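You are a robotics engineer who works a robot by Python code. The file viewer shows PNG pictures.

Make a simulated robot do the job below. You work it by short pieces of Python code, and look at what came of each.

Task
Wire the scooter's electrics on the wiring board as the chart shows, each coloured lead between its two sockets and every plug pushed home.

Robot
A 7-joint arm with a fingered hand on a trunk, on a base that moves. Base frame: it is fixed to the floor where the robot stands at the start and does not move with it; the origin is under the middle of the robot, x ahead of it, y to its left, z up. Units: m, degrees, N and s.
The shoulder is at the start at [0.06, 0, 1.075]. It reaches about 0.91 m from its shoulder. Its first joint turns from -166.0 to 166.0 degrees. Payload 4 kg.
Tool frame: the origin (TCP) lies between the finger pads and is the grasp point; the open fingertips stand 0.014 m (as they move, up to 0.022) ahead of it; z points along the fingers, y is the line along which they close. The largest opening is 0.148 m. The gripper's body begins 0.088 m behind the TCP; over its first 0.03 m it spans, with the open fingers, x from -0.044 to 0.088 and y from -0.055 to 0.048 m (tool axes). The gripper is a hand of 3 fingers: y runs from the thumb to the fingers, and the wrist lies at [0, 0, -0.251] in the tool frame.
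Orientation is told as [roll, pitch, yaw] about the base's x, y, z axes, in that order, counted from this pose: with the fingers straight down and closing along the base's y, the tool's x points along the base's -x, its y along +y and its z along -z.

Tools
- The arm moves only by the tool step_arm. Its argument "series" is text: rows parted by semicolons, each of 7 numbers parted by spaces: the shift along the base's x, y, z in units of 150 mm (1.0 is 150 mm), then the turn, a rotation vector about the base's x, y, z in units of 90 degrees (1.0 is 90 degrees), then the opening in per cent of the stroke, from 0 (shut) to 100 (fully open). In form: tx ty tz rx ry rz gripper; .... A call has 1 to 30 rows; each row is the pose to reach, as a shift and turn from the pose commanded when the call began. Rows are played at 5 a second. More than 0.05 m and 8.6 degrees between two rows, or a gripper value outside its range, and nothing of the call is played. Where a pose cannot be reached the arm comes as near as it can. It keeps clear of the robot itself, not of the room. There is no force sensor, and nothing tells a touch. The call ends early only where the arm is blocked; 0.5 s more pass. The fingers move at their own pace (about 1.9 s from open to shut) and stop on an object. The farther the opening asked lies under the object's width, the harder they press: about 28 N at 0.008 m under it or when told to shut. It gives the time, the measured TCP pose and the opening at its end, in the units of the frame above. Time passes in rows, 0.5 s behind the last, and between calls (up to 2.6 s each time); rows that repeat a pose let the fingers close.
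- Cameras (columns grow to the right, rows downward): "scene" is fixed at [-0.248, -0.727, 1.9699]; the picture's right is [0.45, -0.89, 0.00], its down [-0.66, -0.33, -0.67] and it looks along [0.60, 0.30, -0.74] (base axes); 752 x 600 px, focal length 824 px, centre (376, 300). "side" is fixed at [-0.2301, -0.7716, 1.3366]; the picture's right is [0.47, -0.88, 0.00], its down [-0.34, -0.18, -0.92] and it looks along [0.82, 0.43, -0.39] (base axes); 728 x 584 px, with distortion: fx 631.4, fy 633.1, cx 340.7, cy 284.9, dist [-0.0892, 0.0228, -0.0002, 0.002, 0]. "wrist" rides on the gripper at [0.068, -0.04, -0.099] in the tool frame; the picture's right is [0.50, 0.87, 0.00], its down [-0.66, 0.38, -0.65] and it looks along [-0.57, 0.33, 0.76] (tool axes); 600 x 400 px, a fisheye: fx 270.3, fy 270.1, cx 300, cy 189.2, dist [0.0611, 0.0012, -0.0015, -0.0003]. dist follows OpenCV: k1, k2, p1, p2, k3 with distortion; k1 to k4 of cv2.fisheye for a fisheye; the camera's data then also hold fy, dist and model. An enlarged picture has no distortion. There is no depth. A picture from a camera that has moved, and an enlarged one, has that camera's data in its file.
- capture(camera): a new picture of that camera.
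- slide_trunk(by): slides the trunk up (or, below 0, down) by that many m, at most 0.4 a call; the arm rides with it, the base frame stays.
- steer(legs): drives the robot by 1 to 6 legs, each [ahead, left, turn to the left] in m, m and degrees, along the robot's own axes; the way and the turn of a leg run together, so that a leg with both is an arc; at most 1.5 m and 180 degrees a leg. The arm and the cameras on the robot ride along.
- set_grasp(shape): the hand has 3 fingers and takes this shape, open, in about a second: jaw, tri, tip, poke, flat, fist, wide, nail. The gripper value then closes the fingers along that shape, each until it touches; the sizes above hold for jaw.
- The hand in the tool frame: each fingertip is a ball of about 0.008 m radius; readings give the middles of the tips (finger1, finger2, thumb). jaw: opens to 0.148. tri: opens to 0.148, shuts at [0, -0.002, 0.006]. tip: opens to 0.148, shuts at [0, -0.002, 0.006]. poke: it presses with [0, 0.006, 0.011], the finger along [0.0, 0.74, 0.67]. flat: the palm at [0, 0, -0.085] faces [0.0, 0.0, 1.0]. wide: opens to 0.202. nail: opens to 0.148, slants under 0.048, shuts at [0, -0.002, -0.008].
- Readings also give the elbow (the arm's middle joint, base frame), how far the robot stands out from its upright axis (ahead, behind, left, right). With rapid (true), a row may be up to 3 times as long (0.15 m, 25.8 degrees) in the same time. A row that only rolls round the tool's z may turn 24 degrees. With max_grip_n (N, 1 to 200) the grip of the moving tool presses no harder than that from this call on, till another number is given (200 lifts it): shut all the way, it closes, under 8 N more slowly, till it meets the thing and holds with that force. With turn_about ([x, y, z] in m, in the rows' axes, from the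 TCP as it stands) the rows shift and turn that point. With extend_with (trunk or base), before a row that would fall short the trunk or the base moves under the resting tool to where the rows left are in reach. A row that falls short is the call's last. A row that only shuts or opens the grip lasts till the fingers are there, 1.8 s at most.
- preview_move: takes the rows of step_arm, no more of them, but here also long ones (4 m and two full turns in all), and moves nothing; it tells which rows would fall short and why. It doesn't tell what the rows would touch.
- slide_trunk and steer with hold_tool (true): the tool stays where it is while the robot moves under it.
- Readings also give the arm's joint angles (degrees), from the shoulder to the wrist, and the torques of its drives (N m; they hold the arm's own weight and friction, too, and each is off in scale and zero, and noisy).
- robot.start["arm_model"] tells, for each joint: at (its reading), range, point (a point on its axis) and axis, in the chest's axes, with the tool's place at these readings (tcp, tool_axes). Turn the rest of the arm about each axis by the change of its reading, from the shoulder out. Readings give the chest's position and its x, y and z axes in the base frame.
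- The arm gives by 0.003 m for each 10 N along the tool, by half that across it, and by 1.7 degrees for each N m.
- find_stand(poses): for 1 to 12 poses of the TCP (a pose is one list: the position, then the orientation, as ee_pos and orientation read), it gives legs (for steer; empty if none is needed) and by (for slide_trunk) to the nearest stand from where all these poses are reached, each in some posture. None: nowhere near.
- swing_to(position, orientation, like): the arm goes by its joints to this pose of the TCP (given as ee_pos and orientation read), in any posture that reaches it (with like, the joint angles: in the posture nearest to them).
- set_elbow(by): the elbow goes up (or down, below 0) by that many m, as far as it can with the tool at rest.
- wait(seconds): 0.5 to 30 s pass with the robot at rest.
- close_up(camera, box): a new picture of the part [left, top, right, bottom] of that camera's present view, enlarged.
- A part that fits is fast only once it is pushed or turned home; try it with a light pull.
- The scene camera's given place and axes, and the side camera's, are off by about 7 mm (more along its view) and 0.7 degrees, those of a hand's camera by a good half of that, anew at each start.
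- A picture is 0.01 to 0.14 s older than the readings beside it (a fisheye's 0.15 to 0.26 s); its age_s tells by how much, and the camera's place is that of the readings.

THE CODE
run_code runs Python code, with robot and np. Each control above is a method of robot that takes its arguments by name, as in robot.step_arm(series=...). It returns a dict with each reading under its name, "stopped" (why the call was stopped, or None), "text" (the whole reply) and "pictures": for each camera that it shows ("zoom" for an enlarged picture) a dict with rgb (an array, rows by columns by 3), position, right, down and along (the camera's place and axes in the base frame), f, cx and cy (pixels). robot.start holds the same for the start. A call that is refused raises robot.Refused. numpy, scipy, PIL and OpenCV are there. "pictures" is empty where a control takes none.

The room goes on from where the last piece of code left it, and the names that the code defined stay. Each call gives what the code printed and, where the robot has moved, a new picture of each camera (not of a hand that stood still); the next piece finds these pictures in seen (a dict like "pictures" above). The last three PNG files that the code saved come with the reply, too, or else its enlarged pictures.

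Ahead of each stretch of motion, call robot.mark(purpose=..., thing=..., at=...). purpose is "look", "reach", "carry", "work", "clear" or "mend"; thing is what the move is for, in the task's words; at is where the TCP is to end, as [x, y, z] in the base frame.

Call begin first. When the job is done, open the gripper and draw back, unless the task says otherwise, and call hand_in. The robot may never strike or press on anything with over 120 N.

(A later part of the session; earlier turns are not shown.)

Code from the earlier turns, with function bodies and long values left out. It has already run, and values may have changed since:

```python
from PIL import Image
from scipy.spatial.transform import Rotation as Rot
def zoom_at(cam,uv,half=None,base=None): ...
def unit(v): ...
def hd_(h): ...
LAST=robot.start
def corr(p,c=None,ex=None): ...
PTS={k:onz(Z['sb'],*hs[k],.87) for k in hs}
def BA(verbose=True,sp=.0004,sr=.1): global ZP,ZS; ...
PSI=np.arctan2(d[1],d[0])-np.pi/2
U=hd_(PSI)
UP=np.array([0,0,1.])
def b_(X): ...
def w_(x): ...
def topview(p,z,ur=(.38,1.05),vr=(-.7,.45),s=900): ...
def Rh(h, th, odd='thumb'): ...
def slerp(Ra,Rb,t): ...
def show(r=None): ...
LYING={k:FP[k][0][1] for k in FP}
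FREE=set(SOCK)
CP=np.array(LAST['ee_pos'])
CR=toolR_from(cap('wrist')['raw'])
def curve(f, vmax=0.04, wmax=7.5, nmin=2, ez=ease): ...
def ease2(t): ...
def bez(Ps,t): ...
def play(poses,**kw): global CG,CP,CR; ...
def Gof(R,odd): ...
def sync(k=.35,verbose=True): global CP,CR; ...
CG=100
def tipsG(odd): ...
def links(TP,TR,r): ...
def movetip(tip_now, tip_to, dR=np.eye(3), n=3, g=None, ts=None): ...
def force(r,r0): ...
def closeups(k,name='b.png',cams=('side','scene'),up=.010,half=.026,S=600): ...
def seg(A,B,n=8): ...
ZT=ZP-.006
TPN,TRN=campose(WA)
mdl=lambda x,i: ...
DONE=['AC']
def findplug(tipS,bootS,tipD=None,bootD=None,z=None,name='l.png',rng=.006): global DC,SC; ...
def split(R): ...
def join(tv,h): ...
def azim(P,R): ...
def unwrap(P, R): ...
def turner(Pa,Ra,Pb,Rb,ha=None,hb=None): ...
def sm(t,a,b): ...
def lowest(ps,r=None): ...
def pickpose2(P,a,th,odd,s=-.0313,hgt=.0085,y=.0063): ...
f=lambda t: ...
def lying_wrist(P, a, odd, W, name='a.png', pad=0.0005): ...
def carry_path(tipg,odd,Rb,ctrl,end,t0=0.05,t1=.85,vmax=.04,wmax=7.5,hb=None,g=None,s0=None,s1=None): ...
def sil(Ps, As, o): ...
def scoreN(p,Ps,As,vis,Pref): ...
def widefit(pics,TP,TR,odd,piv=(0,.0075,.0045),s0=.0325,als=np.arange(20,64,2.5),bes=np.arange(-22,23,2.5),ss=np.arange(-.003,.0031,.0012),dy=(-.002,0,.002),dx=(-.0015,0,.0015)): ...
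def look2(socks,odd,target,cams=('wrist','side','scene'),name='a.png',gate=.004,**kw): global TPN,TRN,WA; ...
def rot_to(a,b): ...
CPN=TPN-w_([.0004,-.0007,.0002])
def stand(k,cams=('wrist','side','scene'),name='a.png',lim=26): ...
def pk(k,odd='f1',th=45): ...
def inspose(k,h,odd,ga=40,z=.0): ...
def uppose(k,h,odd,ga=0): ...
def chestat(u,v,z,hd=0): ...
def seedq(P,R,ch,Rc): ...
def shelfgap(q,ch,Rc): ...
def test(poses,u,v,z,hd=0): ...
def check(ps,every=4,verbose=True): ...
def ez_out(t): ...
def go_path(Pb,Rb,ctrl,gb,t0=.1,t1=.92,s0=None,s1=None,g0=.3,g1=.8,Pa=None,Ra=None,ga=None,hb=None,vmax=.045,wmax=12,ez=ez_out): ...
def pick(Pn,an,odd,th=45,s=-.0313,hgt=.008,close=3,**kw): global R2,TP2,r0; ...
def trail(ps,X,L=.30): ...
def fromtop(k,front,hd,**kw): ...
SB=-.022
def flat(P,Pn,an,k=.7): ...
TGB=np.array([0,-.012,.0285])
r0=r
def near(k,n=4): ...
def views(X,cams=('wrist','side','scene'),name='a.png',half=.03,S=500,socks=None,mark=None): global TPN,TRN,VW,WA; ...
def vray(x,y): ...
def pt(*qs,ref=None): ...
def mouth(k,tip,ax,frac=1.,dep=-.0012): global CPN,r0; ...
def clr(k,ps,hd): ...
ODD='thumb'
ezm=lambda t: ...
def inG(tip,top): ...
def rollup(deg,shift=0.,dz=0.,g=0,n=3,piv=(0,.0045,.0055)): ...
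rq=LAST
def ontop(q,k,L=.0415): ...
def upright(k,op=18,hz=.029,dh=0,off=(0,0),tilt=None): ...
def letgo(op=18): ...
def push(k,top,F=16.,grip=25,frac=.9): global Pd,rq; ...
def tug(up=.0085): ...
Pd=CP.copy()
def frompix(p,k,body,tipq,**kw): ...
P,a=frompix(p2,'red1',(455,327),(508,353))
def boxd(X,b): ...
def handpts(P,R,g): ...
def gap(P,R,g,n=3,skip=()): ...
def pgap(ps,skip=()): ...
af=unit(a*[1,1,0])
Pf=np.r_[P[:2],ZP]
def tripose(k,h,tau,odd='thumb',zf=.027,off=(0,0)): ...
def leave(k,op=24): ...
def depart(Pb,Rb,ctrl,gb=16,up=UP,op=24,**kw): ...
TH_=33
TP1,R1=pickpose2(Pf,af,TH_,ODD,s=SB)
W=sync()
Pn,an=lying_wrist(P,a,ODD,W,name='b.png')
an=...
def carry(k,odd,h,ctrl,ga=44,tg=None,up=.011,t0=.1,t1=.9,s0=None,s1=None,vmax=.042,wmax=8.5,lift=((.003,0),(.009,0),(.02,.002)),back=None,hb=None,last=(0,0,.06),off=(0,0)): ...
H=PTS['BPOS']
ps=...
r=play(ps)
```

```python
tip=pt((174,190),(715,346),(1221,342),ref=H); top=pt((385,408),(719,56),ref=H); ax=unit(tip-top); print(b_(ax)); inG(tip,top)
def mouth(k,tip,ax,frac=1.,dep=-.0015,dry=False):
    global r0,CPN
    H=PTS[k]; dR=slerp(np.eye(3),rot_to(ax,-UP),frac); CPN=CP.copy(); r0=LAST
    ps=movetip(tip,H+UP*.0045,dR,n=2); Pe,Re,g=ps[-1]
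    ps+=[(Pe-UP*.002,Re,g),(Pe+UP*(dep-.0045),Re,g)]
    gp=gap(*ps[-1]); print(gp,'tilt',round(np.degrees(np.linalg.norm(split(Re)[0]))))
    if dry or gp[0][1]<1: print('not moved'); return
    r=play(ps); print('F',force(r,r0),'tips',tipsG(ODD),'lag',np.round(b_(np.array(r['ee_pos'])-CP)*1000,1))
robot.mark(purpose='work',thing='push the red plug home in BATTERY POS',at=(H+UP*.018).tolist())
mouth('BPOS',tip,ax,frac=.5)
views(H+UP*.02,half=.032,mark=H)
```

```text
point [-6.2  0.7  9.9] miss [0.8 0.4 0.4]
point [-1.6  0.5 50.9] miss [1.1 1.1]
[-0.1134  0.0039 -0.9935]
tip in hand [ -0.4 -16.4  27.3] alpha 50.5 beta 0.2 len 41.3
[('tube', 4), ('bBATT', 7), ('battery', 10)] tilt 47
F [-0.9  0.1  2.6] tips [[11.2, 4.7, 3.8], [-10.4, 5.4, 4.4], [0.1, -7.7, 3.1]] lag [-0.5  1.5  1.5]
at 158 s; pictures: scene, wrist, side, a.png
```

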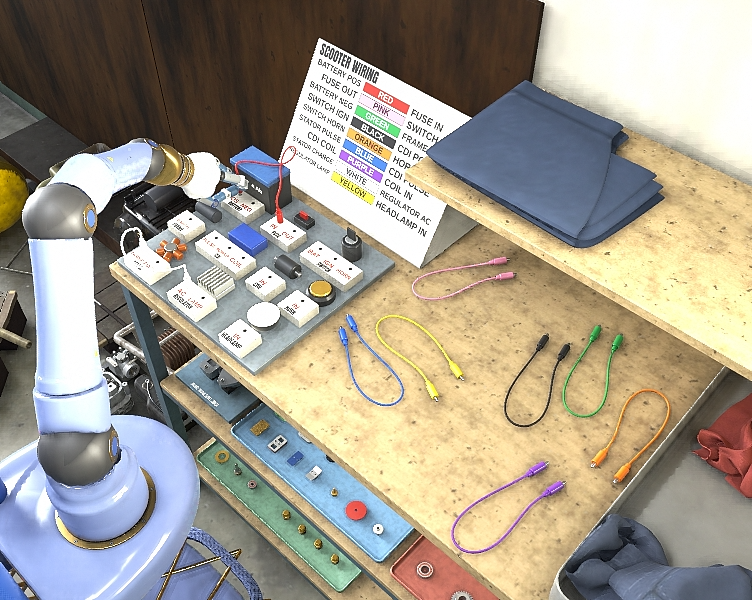

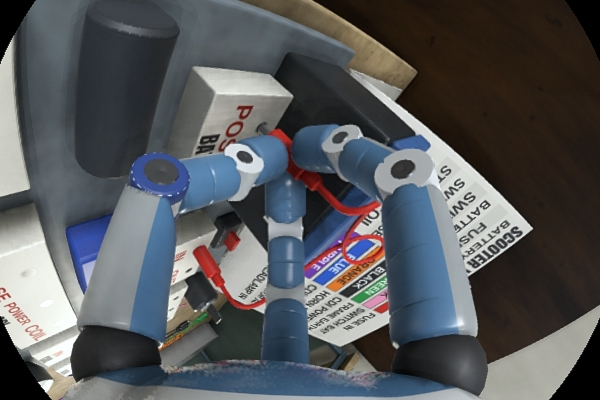

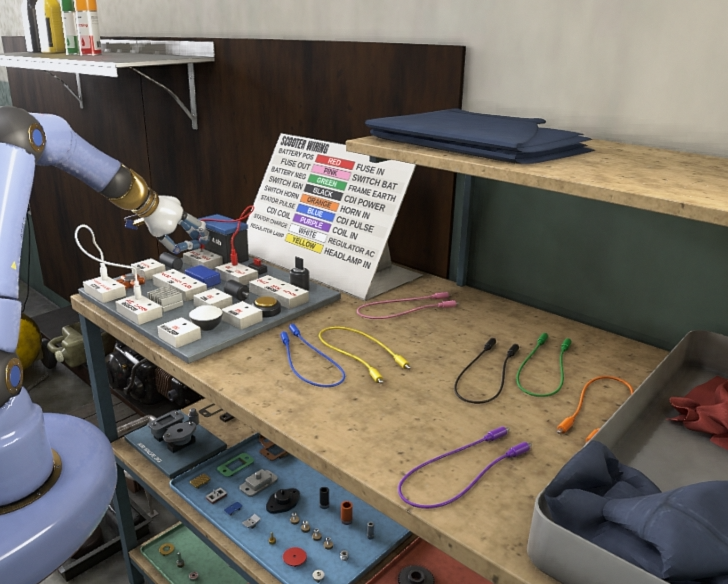

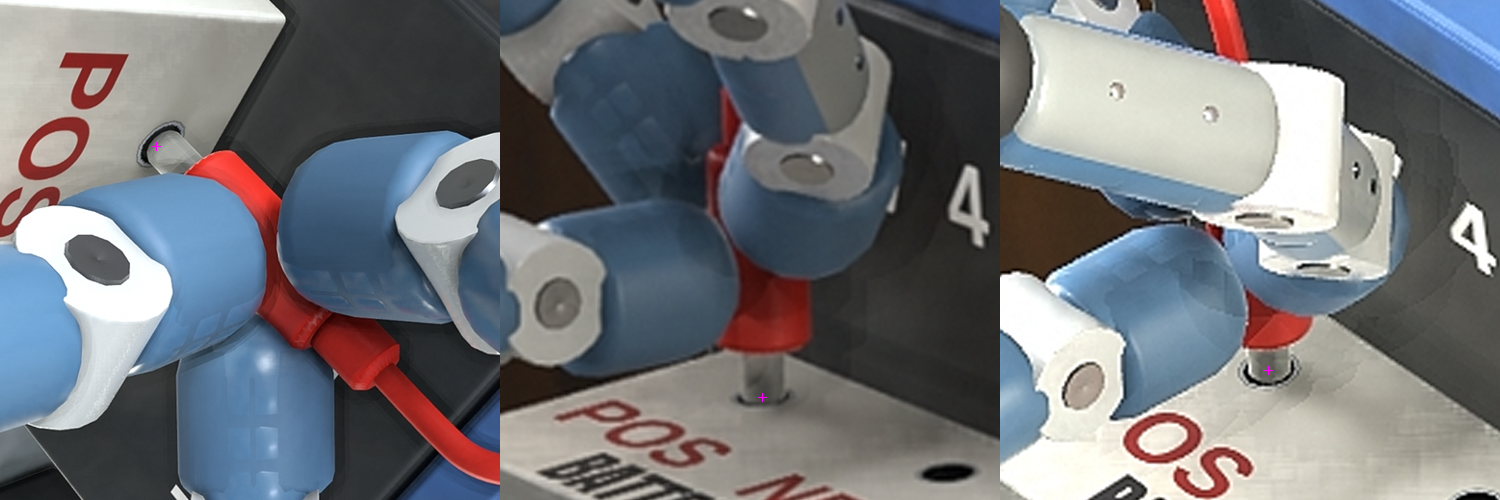

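```python
r=letgo(14)
views(H+UP*.02,half=.032,mark=H,socks=['CPULSE','EARTH','CPOWER'])
```

```text
open 0.0206 [[14.8, 6.9, 5.0], [-14.6, 7.1, 5.1], [0.5, -15.3, 4.6]]
CPULSE -; CPOWER -;
at 160 s; pictures: scene, wrist, side, a.png
```

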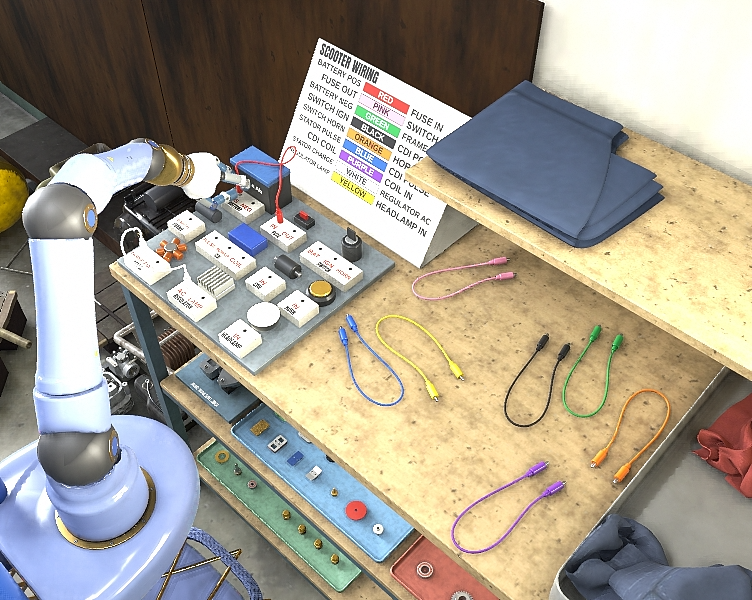

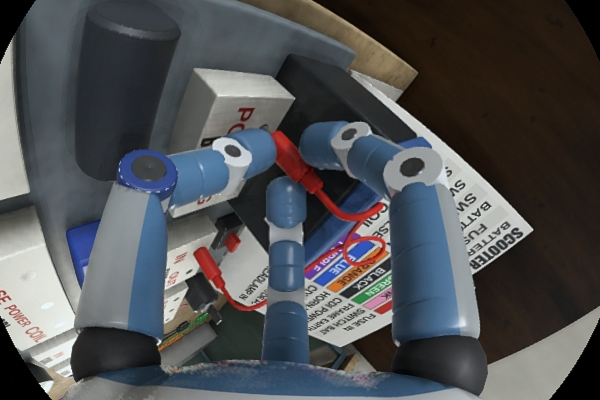

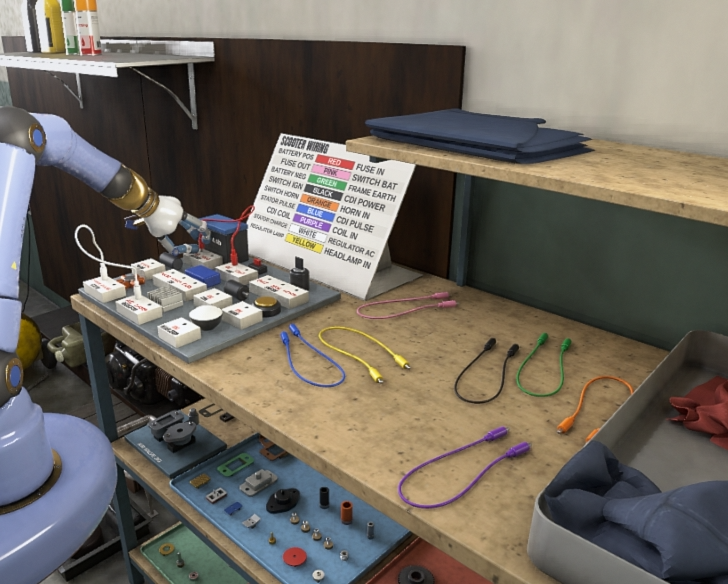

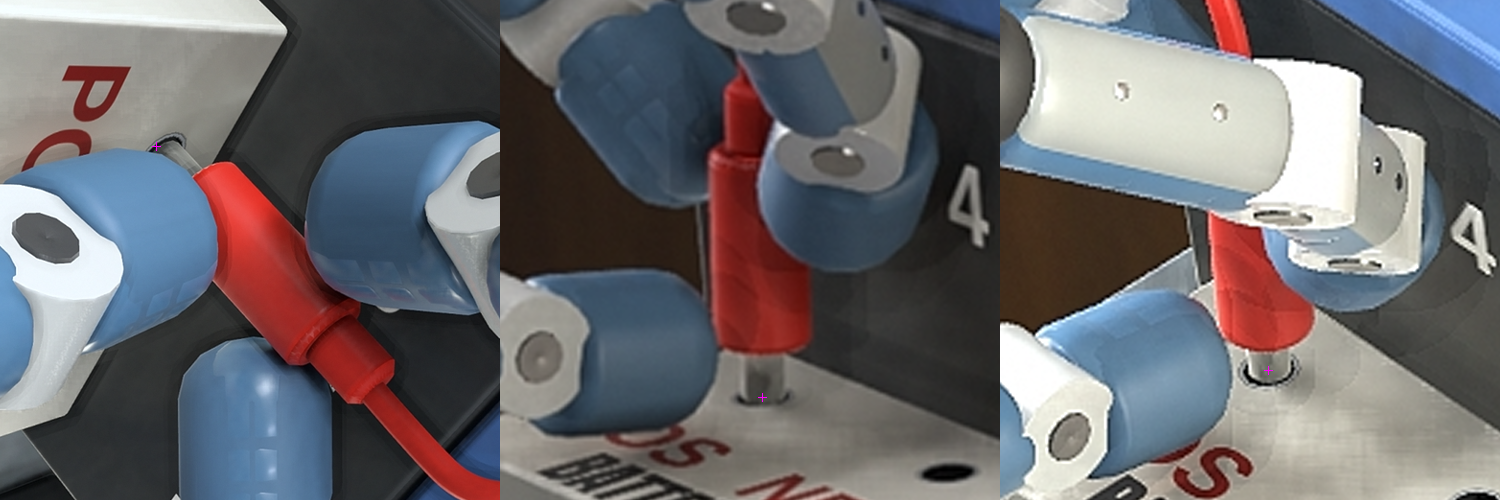

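```python
top=pt((378,385),(755,85),ref=H); d=top-H
def plugclr(ps,k,top):
    H=PTS[k]; ax=unit(top-H); print('to plug',[[round(float(np.linalg.norm(np.cross(Lf[0]-H,ax))-.014)*1000,1) for Lf in links(p[0],p[1],.008+p[2]*.00074)] for p in ps])
off=b_(d)[:2]*.024/d[2]; print(off)
Pq,Rq=tripose('BPOS',180,32,zf=.027,off=off)
ps=[(CP+(Pq-CP)*t,slerp(CR,Rq,t),CG) for t in (.45,1.)]
plugclr([(CP,CR,CG)]+ps,'BPOS',top); print(gap(*ps[-1]),b_(Pq-CP)*1000,np.degrees(Rot.from_matrix(Rq@CR.T).magnitude()))
print([np.round(b_(TPN+TRN@t-H)*1000,1) for t in LAST['fingertips']],b_(TPN-CP)*1000)
```

```text
point [ 2.3 -1.2 42.9] miss [1. 1.]
[ 0.0013 -0.0007]
to plug [[2.2, 1.6, 3.3], [2.4, 2.0, 2.7], [3.4, 3.2, 1.7]]
[('lid', -2), ('battery', 0), ('bBATT', 6)] [ 6.0543 -0.0649  0.4862] 15.25711083282832
[array([-1. , 15.1, 32.4]), array([ -0.8, -14.3,  32.5]), array([-16.4,   0.8,  16.4])] [-0.6984  0.8977  2.779 ]
at 160 s; pictures: none, as the robot has not moved
```

```python
Pq,Rq=tripose('BPOS',180,33,zf=.027,off=off)
ps=[(CP+(Pq-CP)*t,slerp(CR,Rq,t),g_) for t,g_ in ((.55,14),(1.,11))]; print(gap(*ps[-1]))
r=play(ps+[(Pq,Rq,0)],max_grip_n=18); rq=r; print(tipsG(ODD),np.round(b_(np.array(r['ee_pos'])-CP)*1000,1))
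views(H+UP*.02,half=.032,mark=H,socks=['CPULSE','EARTH','CPOWER'])
```

```text
[('lid', 0), ('battery', 1), ('bBATT', 7)]
[[10.6, 4.8, 2.7], [-11.2, 5.0, 3.1], [0.0, -11.4, 3.4]] [-0.4  0.2  1.3]
CPULSE 0.9 NO; CPOWER 0.9 NO;
at 161 s; pictures: scene, wrist, side, a.png
```

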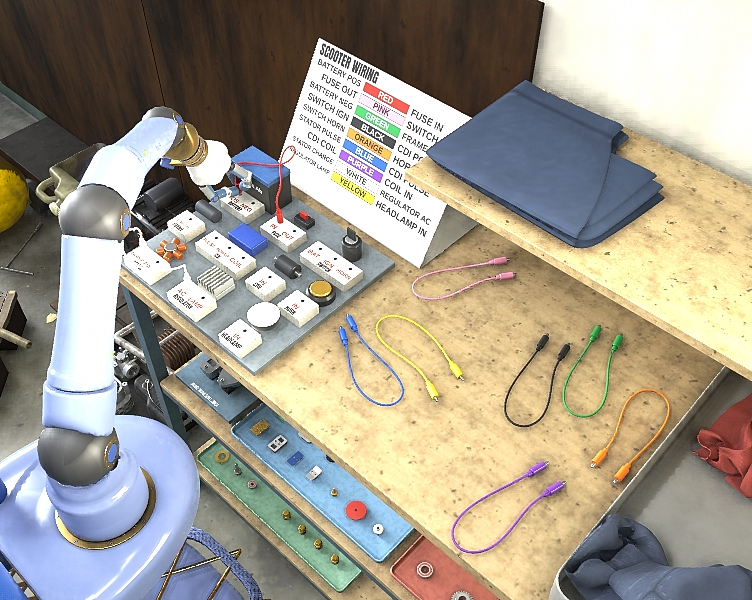

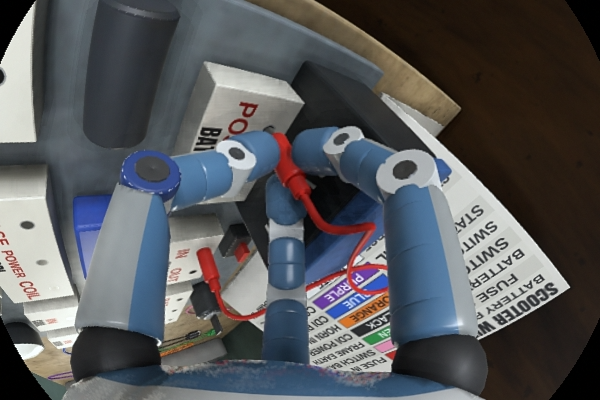

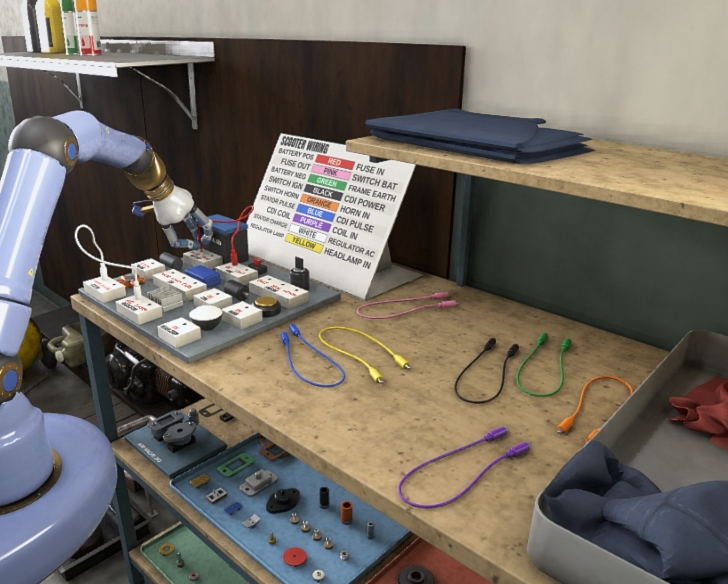

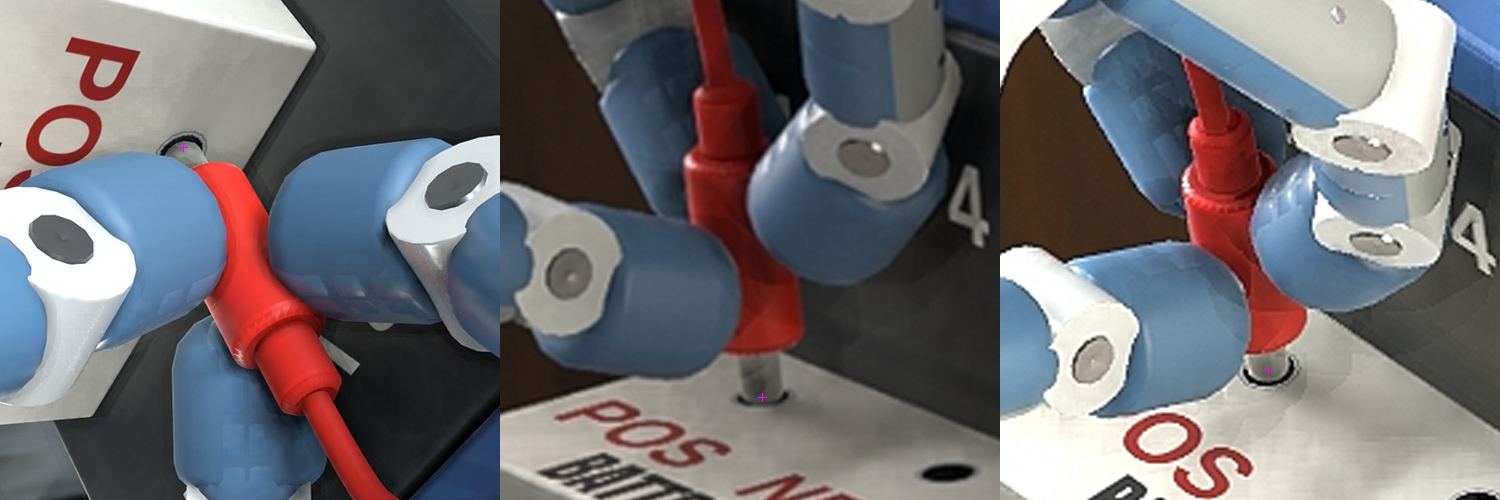

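```python
top=pt((312,388),(723,92),(1219,125),ref=H)
def shove(k,top,F=19.,frac=.8,grip=25):
    global Pd
    H=PTS[k]; d=top-H; ax=-unit(d); dep=.0437-np.linalg.norm(d); print('lean',np.round(np.degrees(np.arctan(b_(d)[:2]/d[2])),1),'depth',round(dep*1000,1)); dep=float(np.clip(dep,.002,.0032))
    P0=CP.copy(); dR=slerp(np.eye(3),rot_to(ax,-UP),frac); C=H-UP*.002; P1=C+dR@(P0-C); R1=dR@CR; D=.009-dep+F*.00042
    ps=[(P0+(P1-P0)*.6-UP*.0005,slerp(CR,R1,.6),0),(P1-UP*.0035,R1,0),(P1-UP*D*.55,R1,0),(P1-UP*D*.85,R1,0),(P1-UP*D,R1,0)]
    print(gap(P1-UP*.007,R1,0))
    r=play(ps,max_grip_n=grip); Pd=CP.copy(); f=force(r,rq); z1=r['ee_pos'][2]; print('push F',f,'gone down',round((rq['ee_pos'][2]-z1)*1000,1),'lag',np.round(b_(np.array(r['ee_pos'])-CP)*1000,1),'tips',tipsG(ODD))
    views(H+UP*.016,half=.03,mark=H,name='b.png'); return r
r=shove('BPOS',top,F=15,frac=.5,grip=22)
```

```text
point [-2.6 -1.1 42.2] miss [0.3 0.2 0.5]
lean [-3.6 -1.4] depth 1.4
[('battery', 1), ('lid', 2), ('bBATT', 2)]
push F [-2.8 -0.3  9.5] gone down 8.1 lag [-1.   0.5  6.4] tips [[10.1, 6.0, 3.0], [-9.5, 6.3, 3.0], [0.3, -11.5, 3.4]]
at 163 s; pictures: scene, wrist, side, b.png
```

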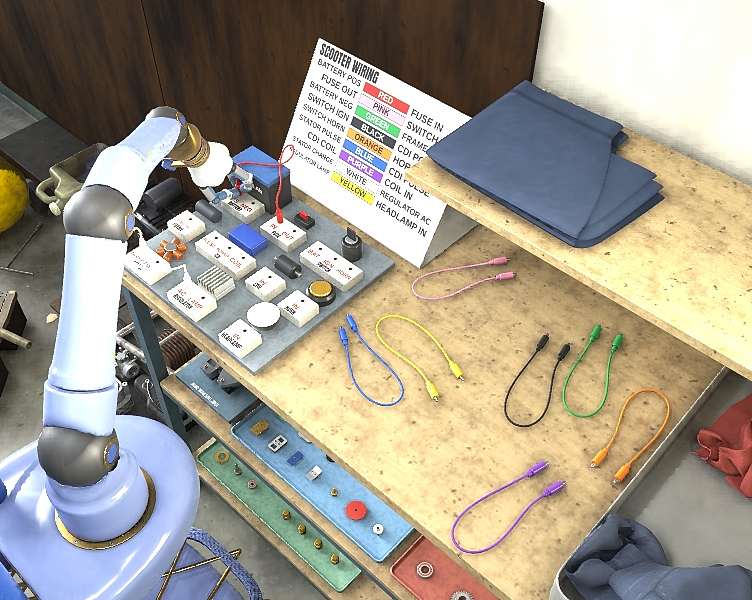

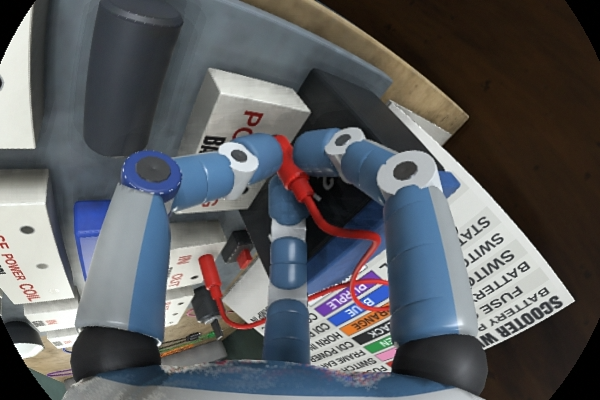

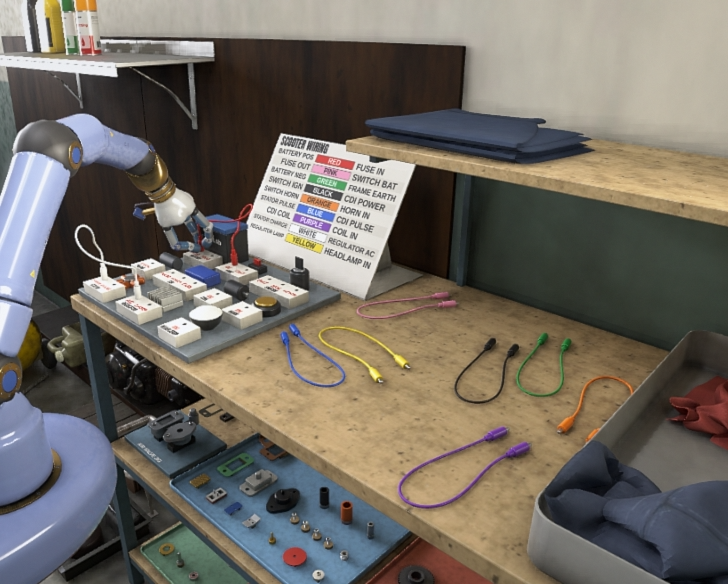

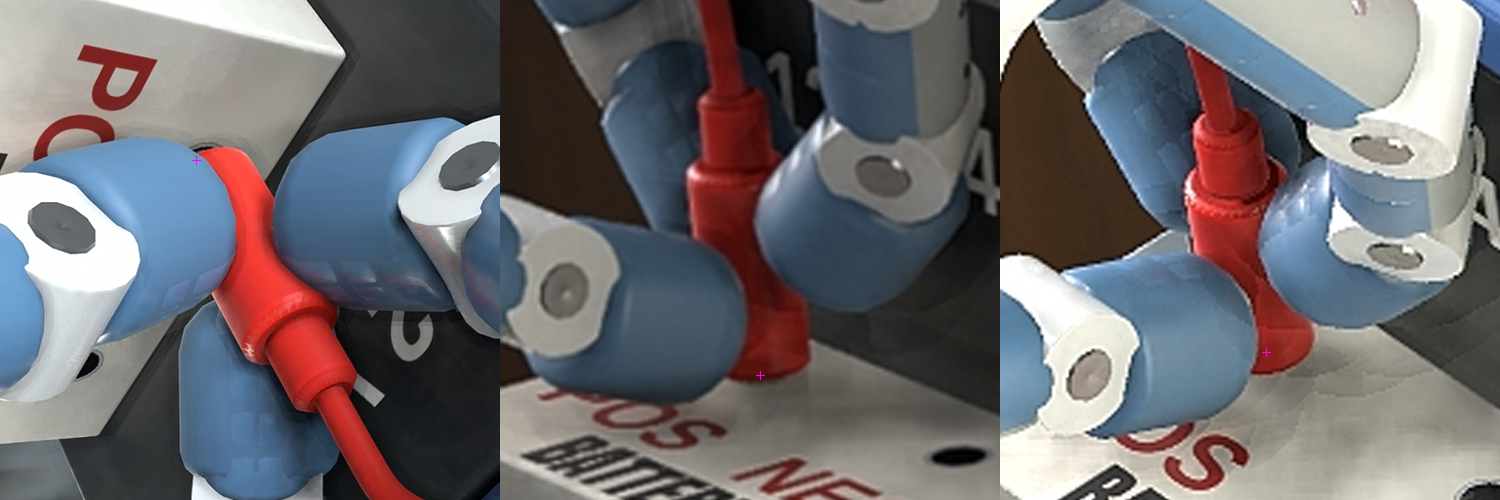

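```python
def more(d=.004,k=None):
    global Pd
    z0=LAST['ee_pos'][2]
    r=play([(CP-UP*d*.6,CR,0),(CP-UP*d,CR,0)]); Pd=CP.copy(); print('F',force(r,rq),'down',round((z0-r['ee_pos'][2])*1000,1),'lag',np.round(b_(np.array(r['ee_pos'])-CP)*1000,1),'tips',tipsG(ODD))
    views(H+UP*.016,half=.03,mark=H,name='b.png')
more(.0045)
```

```text
F [-0.7  0.7 15.2] down 3.9 lag [-2.1 -0.   7. ] tips [[9.8, 6.2, 2.6], [-10.1, 6.8, 2.5], [0.0, -10.1, 2.2]]
at 163 s; pictures: scene, wrist, side, b.png
```

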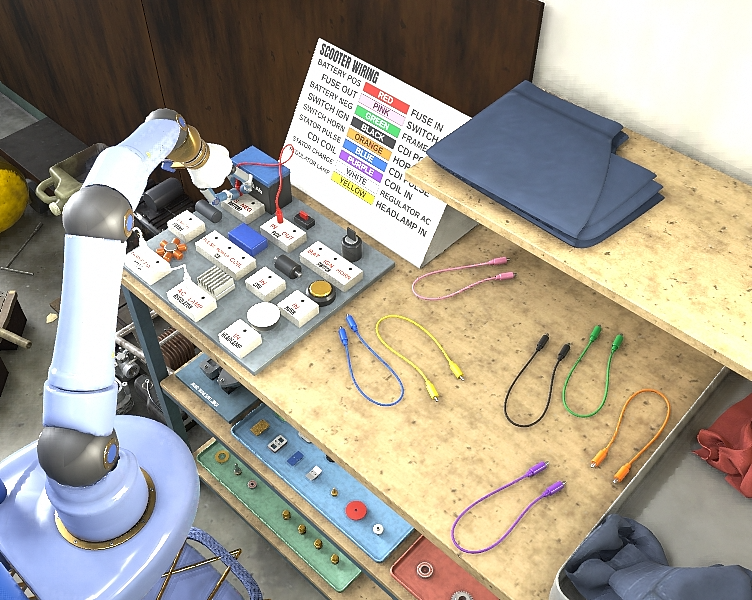

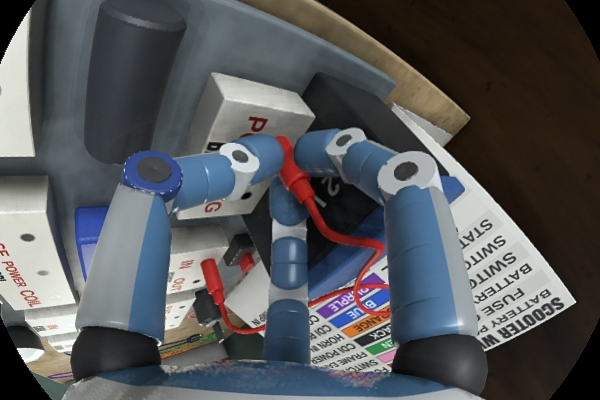

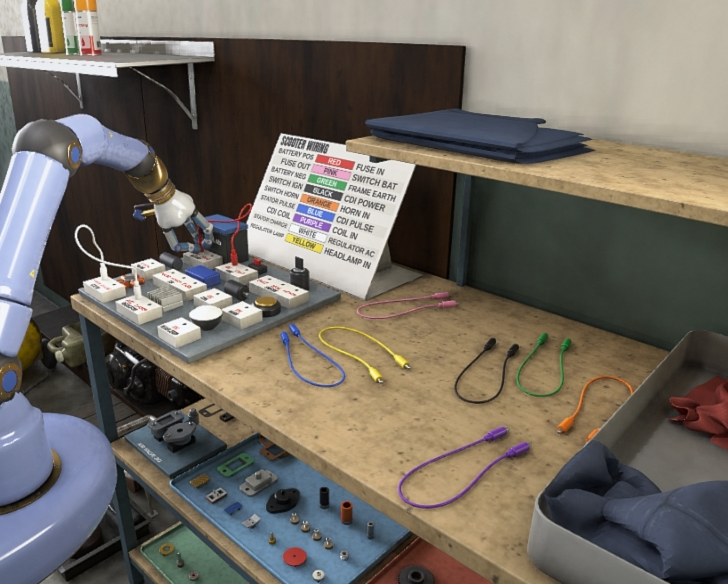

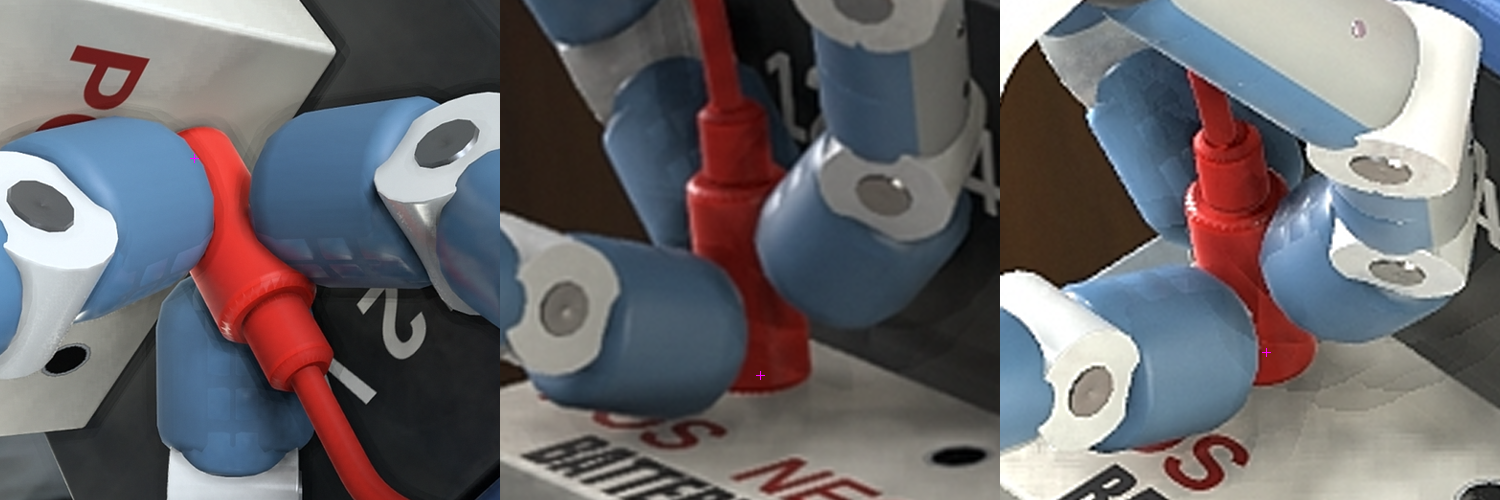

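```python
tug(.0112)
views(H+UP*.016,half=.03,mark=H,name='b.png')
def pk(k,odd='f1',th=45):
    a=LYING[k]; return pickpose2(PTS[k]+a*.013,a,th,odd,s=SB)
def inspose(k,h,odd,ga=46,z=.0):
    R=Rh(h,-ga,odd); return PTS[k]+UP*z-Gof(R,odd)@TGB,R
poses={'green1':pk('green1'),'green2':pk('green2'),'BNEG':inspose('BNEG',180,'f1'),'BNEGtri':tripose('BNEG',180,32,'f1'),'g2':pickpose2(w_([.70,-.04,ZP]),hd_(np.radians(-90)+PSI),30,'thumb'),'EARTH':inspose('EARTH',-110,'thumb'),'EARTHup':uppose('EARTH',-110,'thumb',15),'SPULSE':inspose('SPULSE',-90,'thumb'),'SPULSEup':uppose('SPULSE',-90,'thumb',10),'pink2':pk('pink2'),'black1':pk('black1'),'purple1':pk('purple1'),'orange1':pk('orange1','thumb',35),'FOUTup':uppose('FOUT',150,'f1',15)}
for u,v,z in((.10,.014,.914),(.125,-.10,.914),(.125,-.16,.914)):
    print(u,v,z); test(poses,u,v,z)
```

```text
pull F [ 0.7  1.2 -3.7] rose 3.0 lag [-1.3  1.1 -1.2]
0.1 0.014 0.914
  green1     [36 80 12  6 20 61  6] 0.083 shelf 0.085
  green2     [38 80 12  6 20 60  5] 0.111 shelf 0.093
  BNEG       [-55  28 -26  96 -35  24 -56] 0.0 shelf 0.382
  BNEGtri    [-39  32 -10  80 -16  42 -79] 0.0 shelf 0.362
  g2         [-18  39 -12  76 -23  72 -73] 0.0 shelf 0.173
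  EARTH      [  2  20  28 108  51  31 -88] 0.0 shelf 0.284
  EARTHup    [-29  30   4  79   8  60 -41] 0.0 shelf 0.353
  SPULSE     [   3    9   19  122   57   51 -112] 0.0 shelf 0.275
  SPULSEup   [-32  13   4 103   9  59 -59] 0.0 shelf 0.379
  pink2      [  6  65 -11  34 -12  41  92] 0.0 shelf 0.057
  black1     [41 67 16 31 22 54  3] 0.0 shelf 0.079
  purple1    [71 42 24 81 28 27 -4] 0.0 shelf 0.23
  orange1    [ 36  79 -11   2 -12 107 -47] 0.204 shelf 0.064
  FOUTup     [-23  37  -5  66  -9  67 -68] 0.0 shelf 0.252
0.125 -0.1 0.914
  green1     [30 80 11  4 20 63 13] 0.01 shelf 0.06
  green2     [33 78 12  9 20 60  9] 0.036 shelf 0.064
  BNEG       [-62  37 -23  80 -33  36 -50] 0.0 shelf 0.382
  BNEGtri    [-49  42 -11  63 -17  53 -70] 0.0 shelf 0.344
  g2         [-29  41 -11  73 -21  79 -64] 0.0 shelf 0.173
  EARTH      [-14  25  27 100  37  21 -66] 0.0 shelf 0.276
  EARTHup    [-41  39   3  62   5  65 -28] 0.0 shelf 0.331
  SPULSE     [ -11   13   24  117   59   38 -101] 0.0 shelf 0.275
  SPULSEup   [-46  22   3  89   6  61 -44] 0.0 shelf 0.367
  pink2      [ -8  55 -17  55 -19  35 108] 0.0 shelf 0.047
  black1     [42 46 22 73 25 30  0] 0.0 shelf 0.079
  purple1    [ 79  29  36 108  40  13 -13] 0.0 shelf 0.23
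  orange1    [ 31  77  -9   7 -11 115 -41] 0.142 shelf 0.043
  FOUTup     [-34  43  -5  56 -10  74 -58] 0.0 shelf 0.244
0.125 -0.16 0.914
  green1     [30 63 15 38 19 45 11] 0.0 shelf 0.056
  green2     [29 78 11  7 19 61 14] 0.009 shelf 0.059
  BNEG       [-62  46 -20  65 -29  44 -52] 0.0 shelf 0.372
  BNEGtri    [-51  53 -10  43 -16  63 -69] 0.0 shelf 0.331
  g2         [-33  46 -10  64 -20  85 -60] 0.0 shelf 0.171
  EARTH      [-25  31  22  91  27  21 -52] 0.0 shelf 0.271
  EARTHup    [-46  51   2  42   4  74 -23] 0.0 shelf 0.32
  SPULSE     [-17  19  27 110  53  32 -90] 0.0 shelf 0.275
  SPULSEup   [-51  30   3  77   5  65 -39] 0.0 shelf 0.358
  pink2      [-14  56 -18  53 -22  39 114] 0.0 shelf 0.048
  black1     [38 42 23 81 25 23  4] 0.0 shelf 0.079
  purple1    [ 82  24  45 118  45   6 -14] 0.0 shelf 0.23
  orange1    [ 27  75  -8   9 -10 115 -37] 0.115 shelf 0.038
  FOUTup     [-38  53  -5  37  -9  83 -55] 0.0 shelf 0.235
at 164 s; pictures: scene, wrist, side, b.png
```

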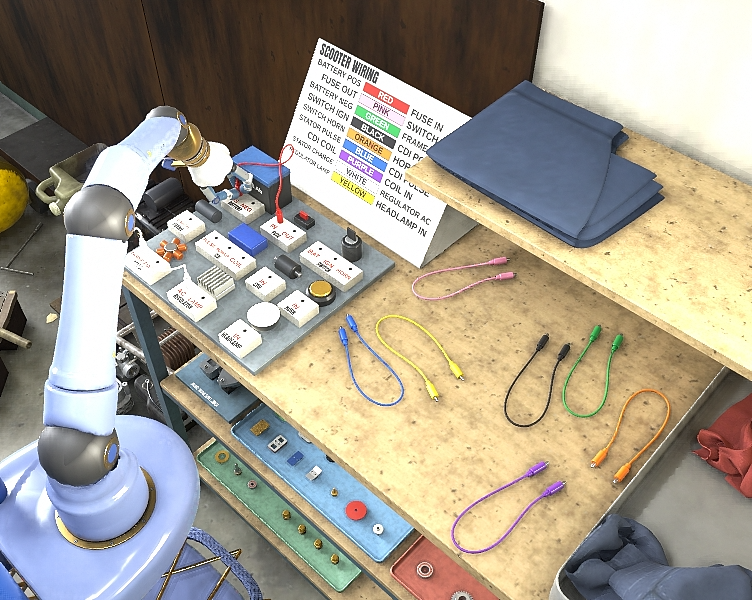

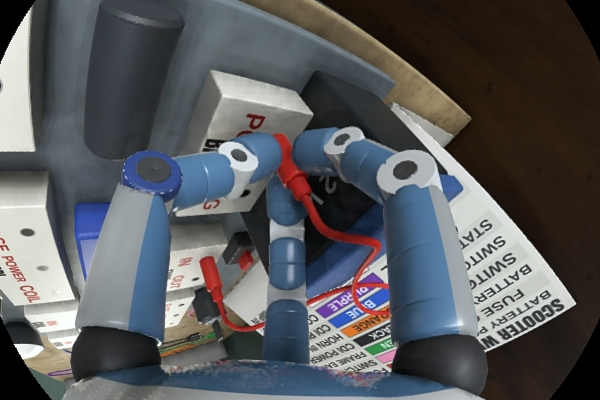

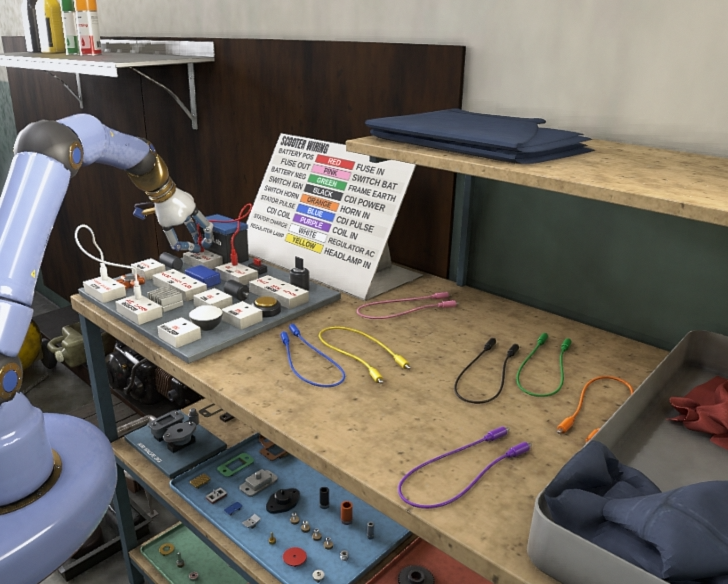

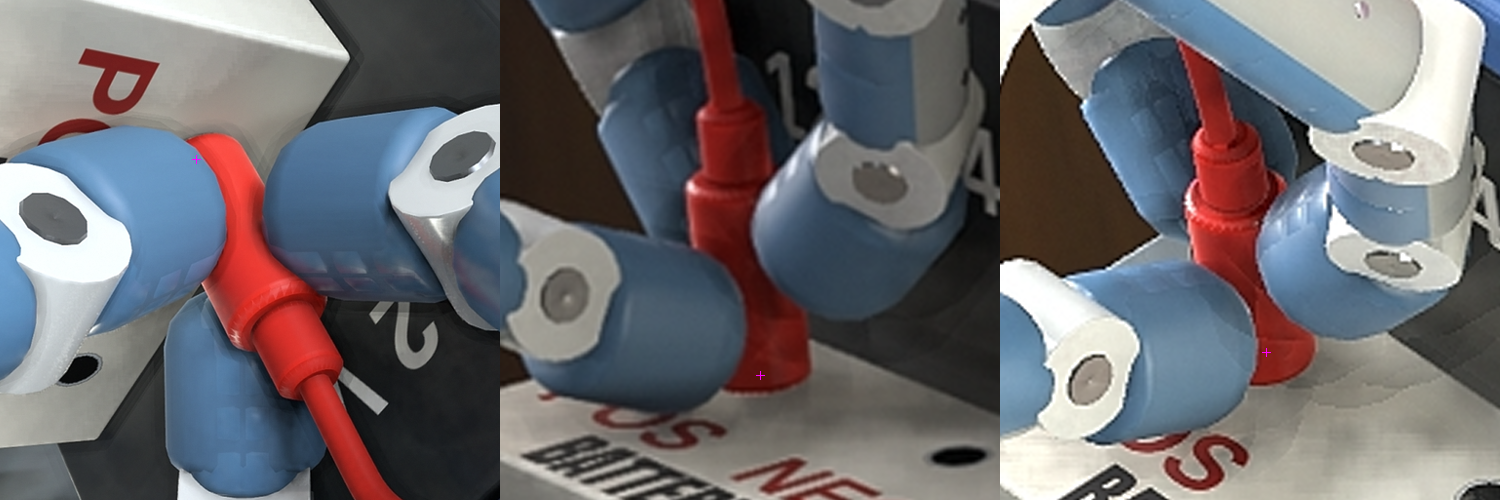

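```python
p2=corr(zoom_at('scene',(385,350),half=95))
Image.fromarray(topview(p2,ZP,ur=(.52,.80),vr=(-.36,.04),s=2400)).save('c.png')
```

```text
at 164 s; pictures: c.png
```

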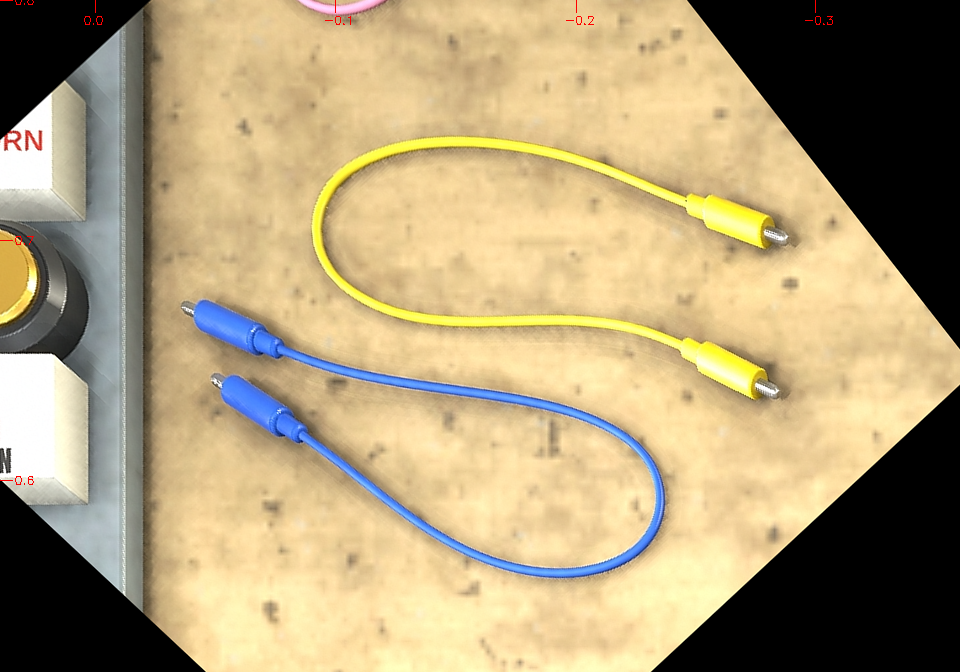

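```python
P,a=fromtop('blue1',(.6396,-.054),55)
af=unit(a*[1,1,0]); Pf=np.r_[P[:2],ZP]; TH_=38; TP1,R1=pickpose2(Pf,af,TH_,'f1',s=SB); print(gap(TP1,R1,14))
def leave(k,op=24,d=None):
    robot.mark(purpose='clear',thing='plug in '+k,at=(CP+UP*.05).tolist())
    Pa=CP-UP*.002 if d is None else CP+d; r=play([(Pa,CR,0),(Pa,CR,op)]); print('open',r['opening'])
    if r['opening']<op*.00148-.004: r=play([(Pa,CR,op)])
    if k in FREE: DONE.append(k); FREE.remove(k)
leave('BPOS',14,d=-UP*.001-U*.0008)
ODD='f1'
ps=depart(TP1+UP*.03,R1,[(.66,.22,ZS+.19),(.60,-.02,ZS+.15),b_(TP1+UP*.07-af*.01)],gb=14,up=unit(-CR[:,2]+UP*.15),op=14,wmax=8.5,t0=.15)
check(ps,verbose=False); pgap(ps)
robot.mark(purpose='reach',thing='blue lead, first plug',at=TP1.tolist())
r=play(ps); show()
W=sync(); Pn,an=lying_wrist(P,a,ODD,W,name='b.png')
if np.linalg.norm(Pn-P)<.003:
    Pm,an=flat(P,Pn,an); pick(Pm,an,ODD,th=TH_,s=SB,close=4)
closeups('BPOS','c.png',S=400)
```

```text
blue1 front(b) [ 0.6379 -0.0566  0.8259] hd 57.1 pitch 1.0 0.15 177
[('board', 30), ('bHORN', 41), ('horn', 47)]
open 0.0205
rows 22 ik err 0.0002 shelf gap 0.141 joint margin 41 lowest [42, 58, 79, 98, 115, 131, 143, 152, 156, 155, 150, 141, 129, 114, 98, 81, 65, 52, 40, 33, 28, 26]
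least gap ('lid', 2) at row 0 of 22 [2, 5, 21, 29, 44, 61, 76, 92, 113, 115, 111, 105, 90, 78, 64, 58, 56, 55, 50, 46, 44, 43]
t 169.7 tcp(b) [ 0.6276 -0.0736  0.8649] ori [21.3, 32.1, -102.6] open 0.0213 q [24.6, 20.9, -6.0, 103.6, 46.2, 63.0, -52.1] elbow [ 0.2984 -0.0526  1.2164] chest [0.101  0.0136 0.9147]
tips [ 15.2   9.3   5.2 -16.    8.6   5.3   0.1 -17.8   4.8] tau [-0.1, -17.38, -0.17, -5.01, 0.48, 0.39, 0.0]
err mm [ 0.4 -0.4 -0. ] deg [-0.16  0.1   0.09]
wrist sees it off by [ 0.5 -0.3  0. ] turn -1.1 0.05 37
tcp-cmd [ 1.1 -0.6  0.8] F [-1.4  0.4  4.8] tips [[-0.6, -8.9, 3.1], [11.3, 4.7, 4.7], [-11.1, 5.6, 4.7]] open 0.0146
at 171 s; pictures: scene, wrist, side, b.png, a.png, c.png
```

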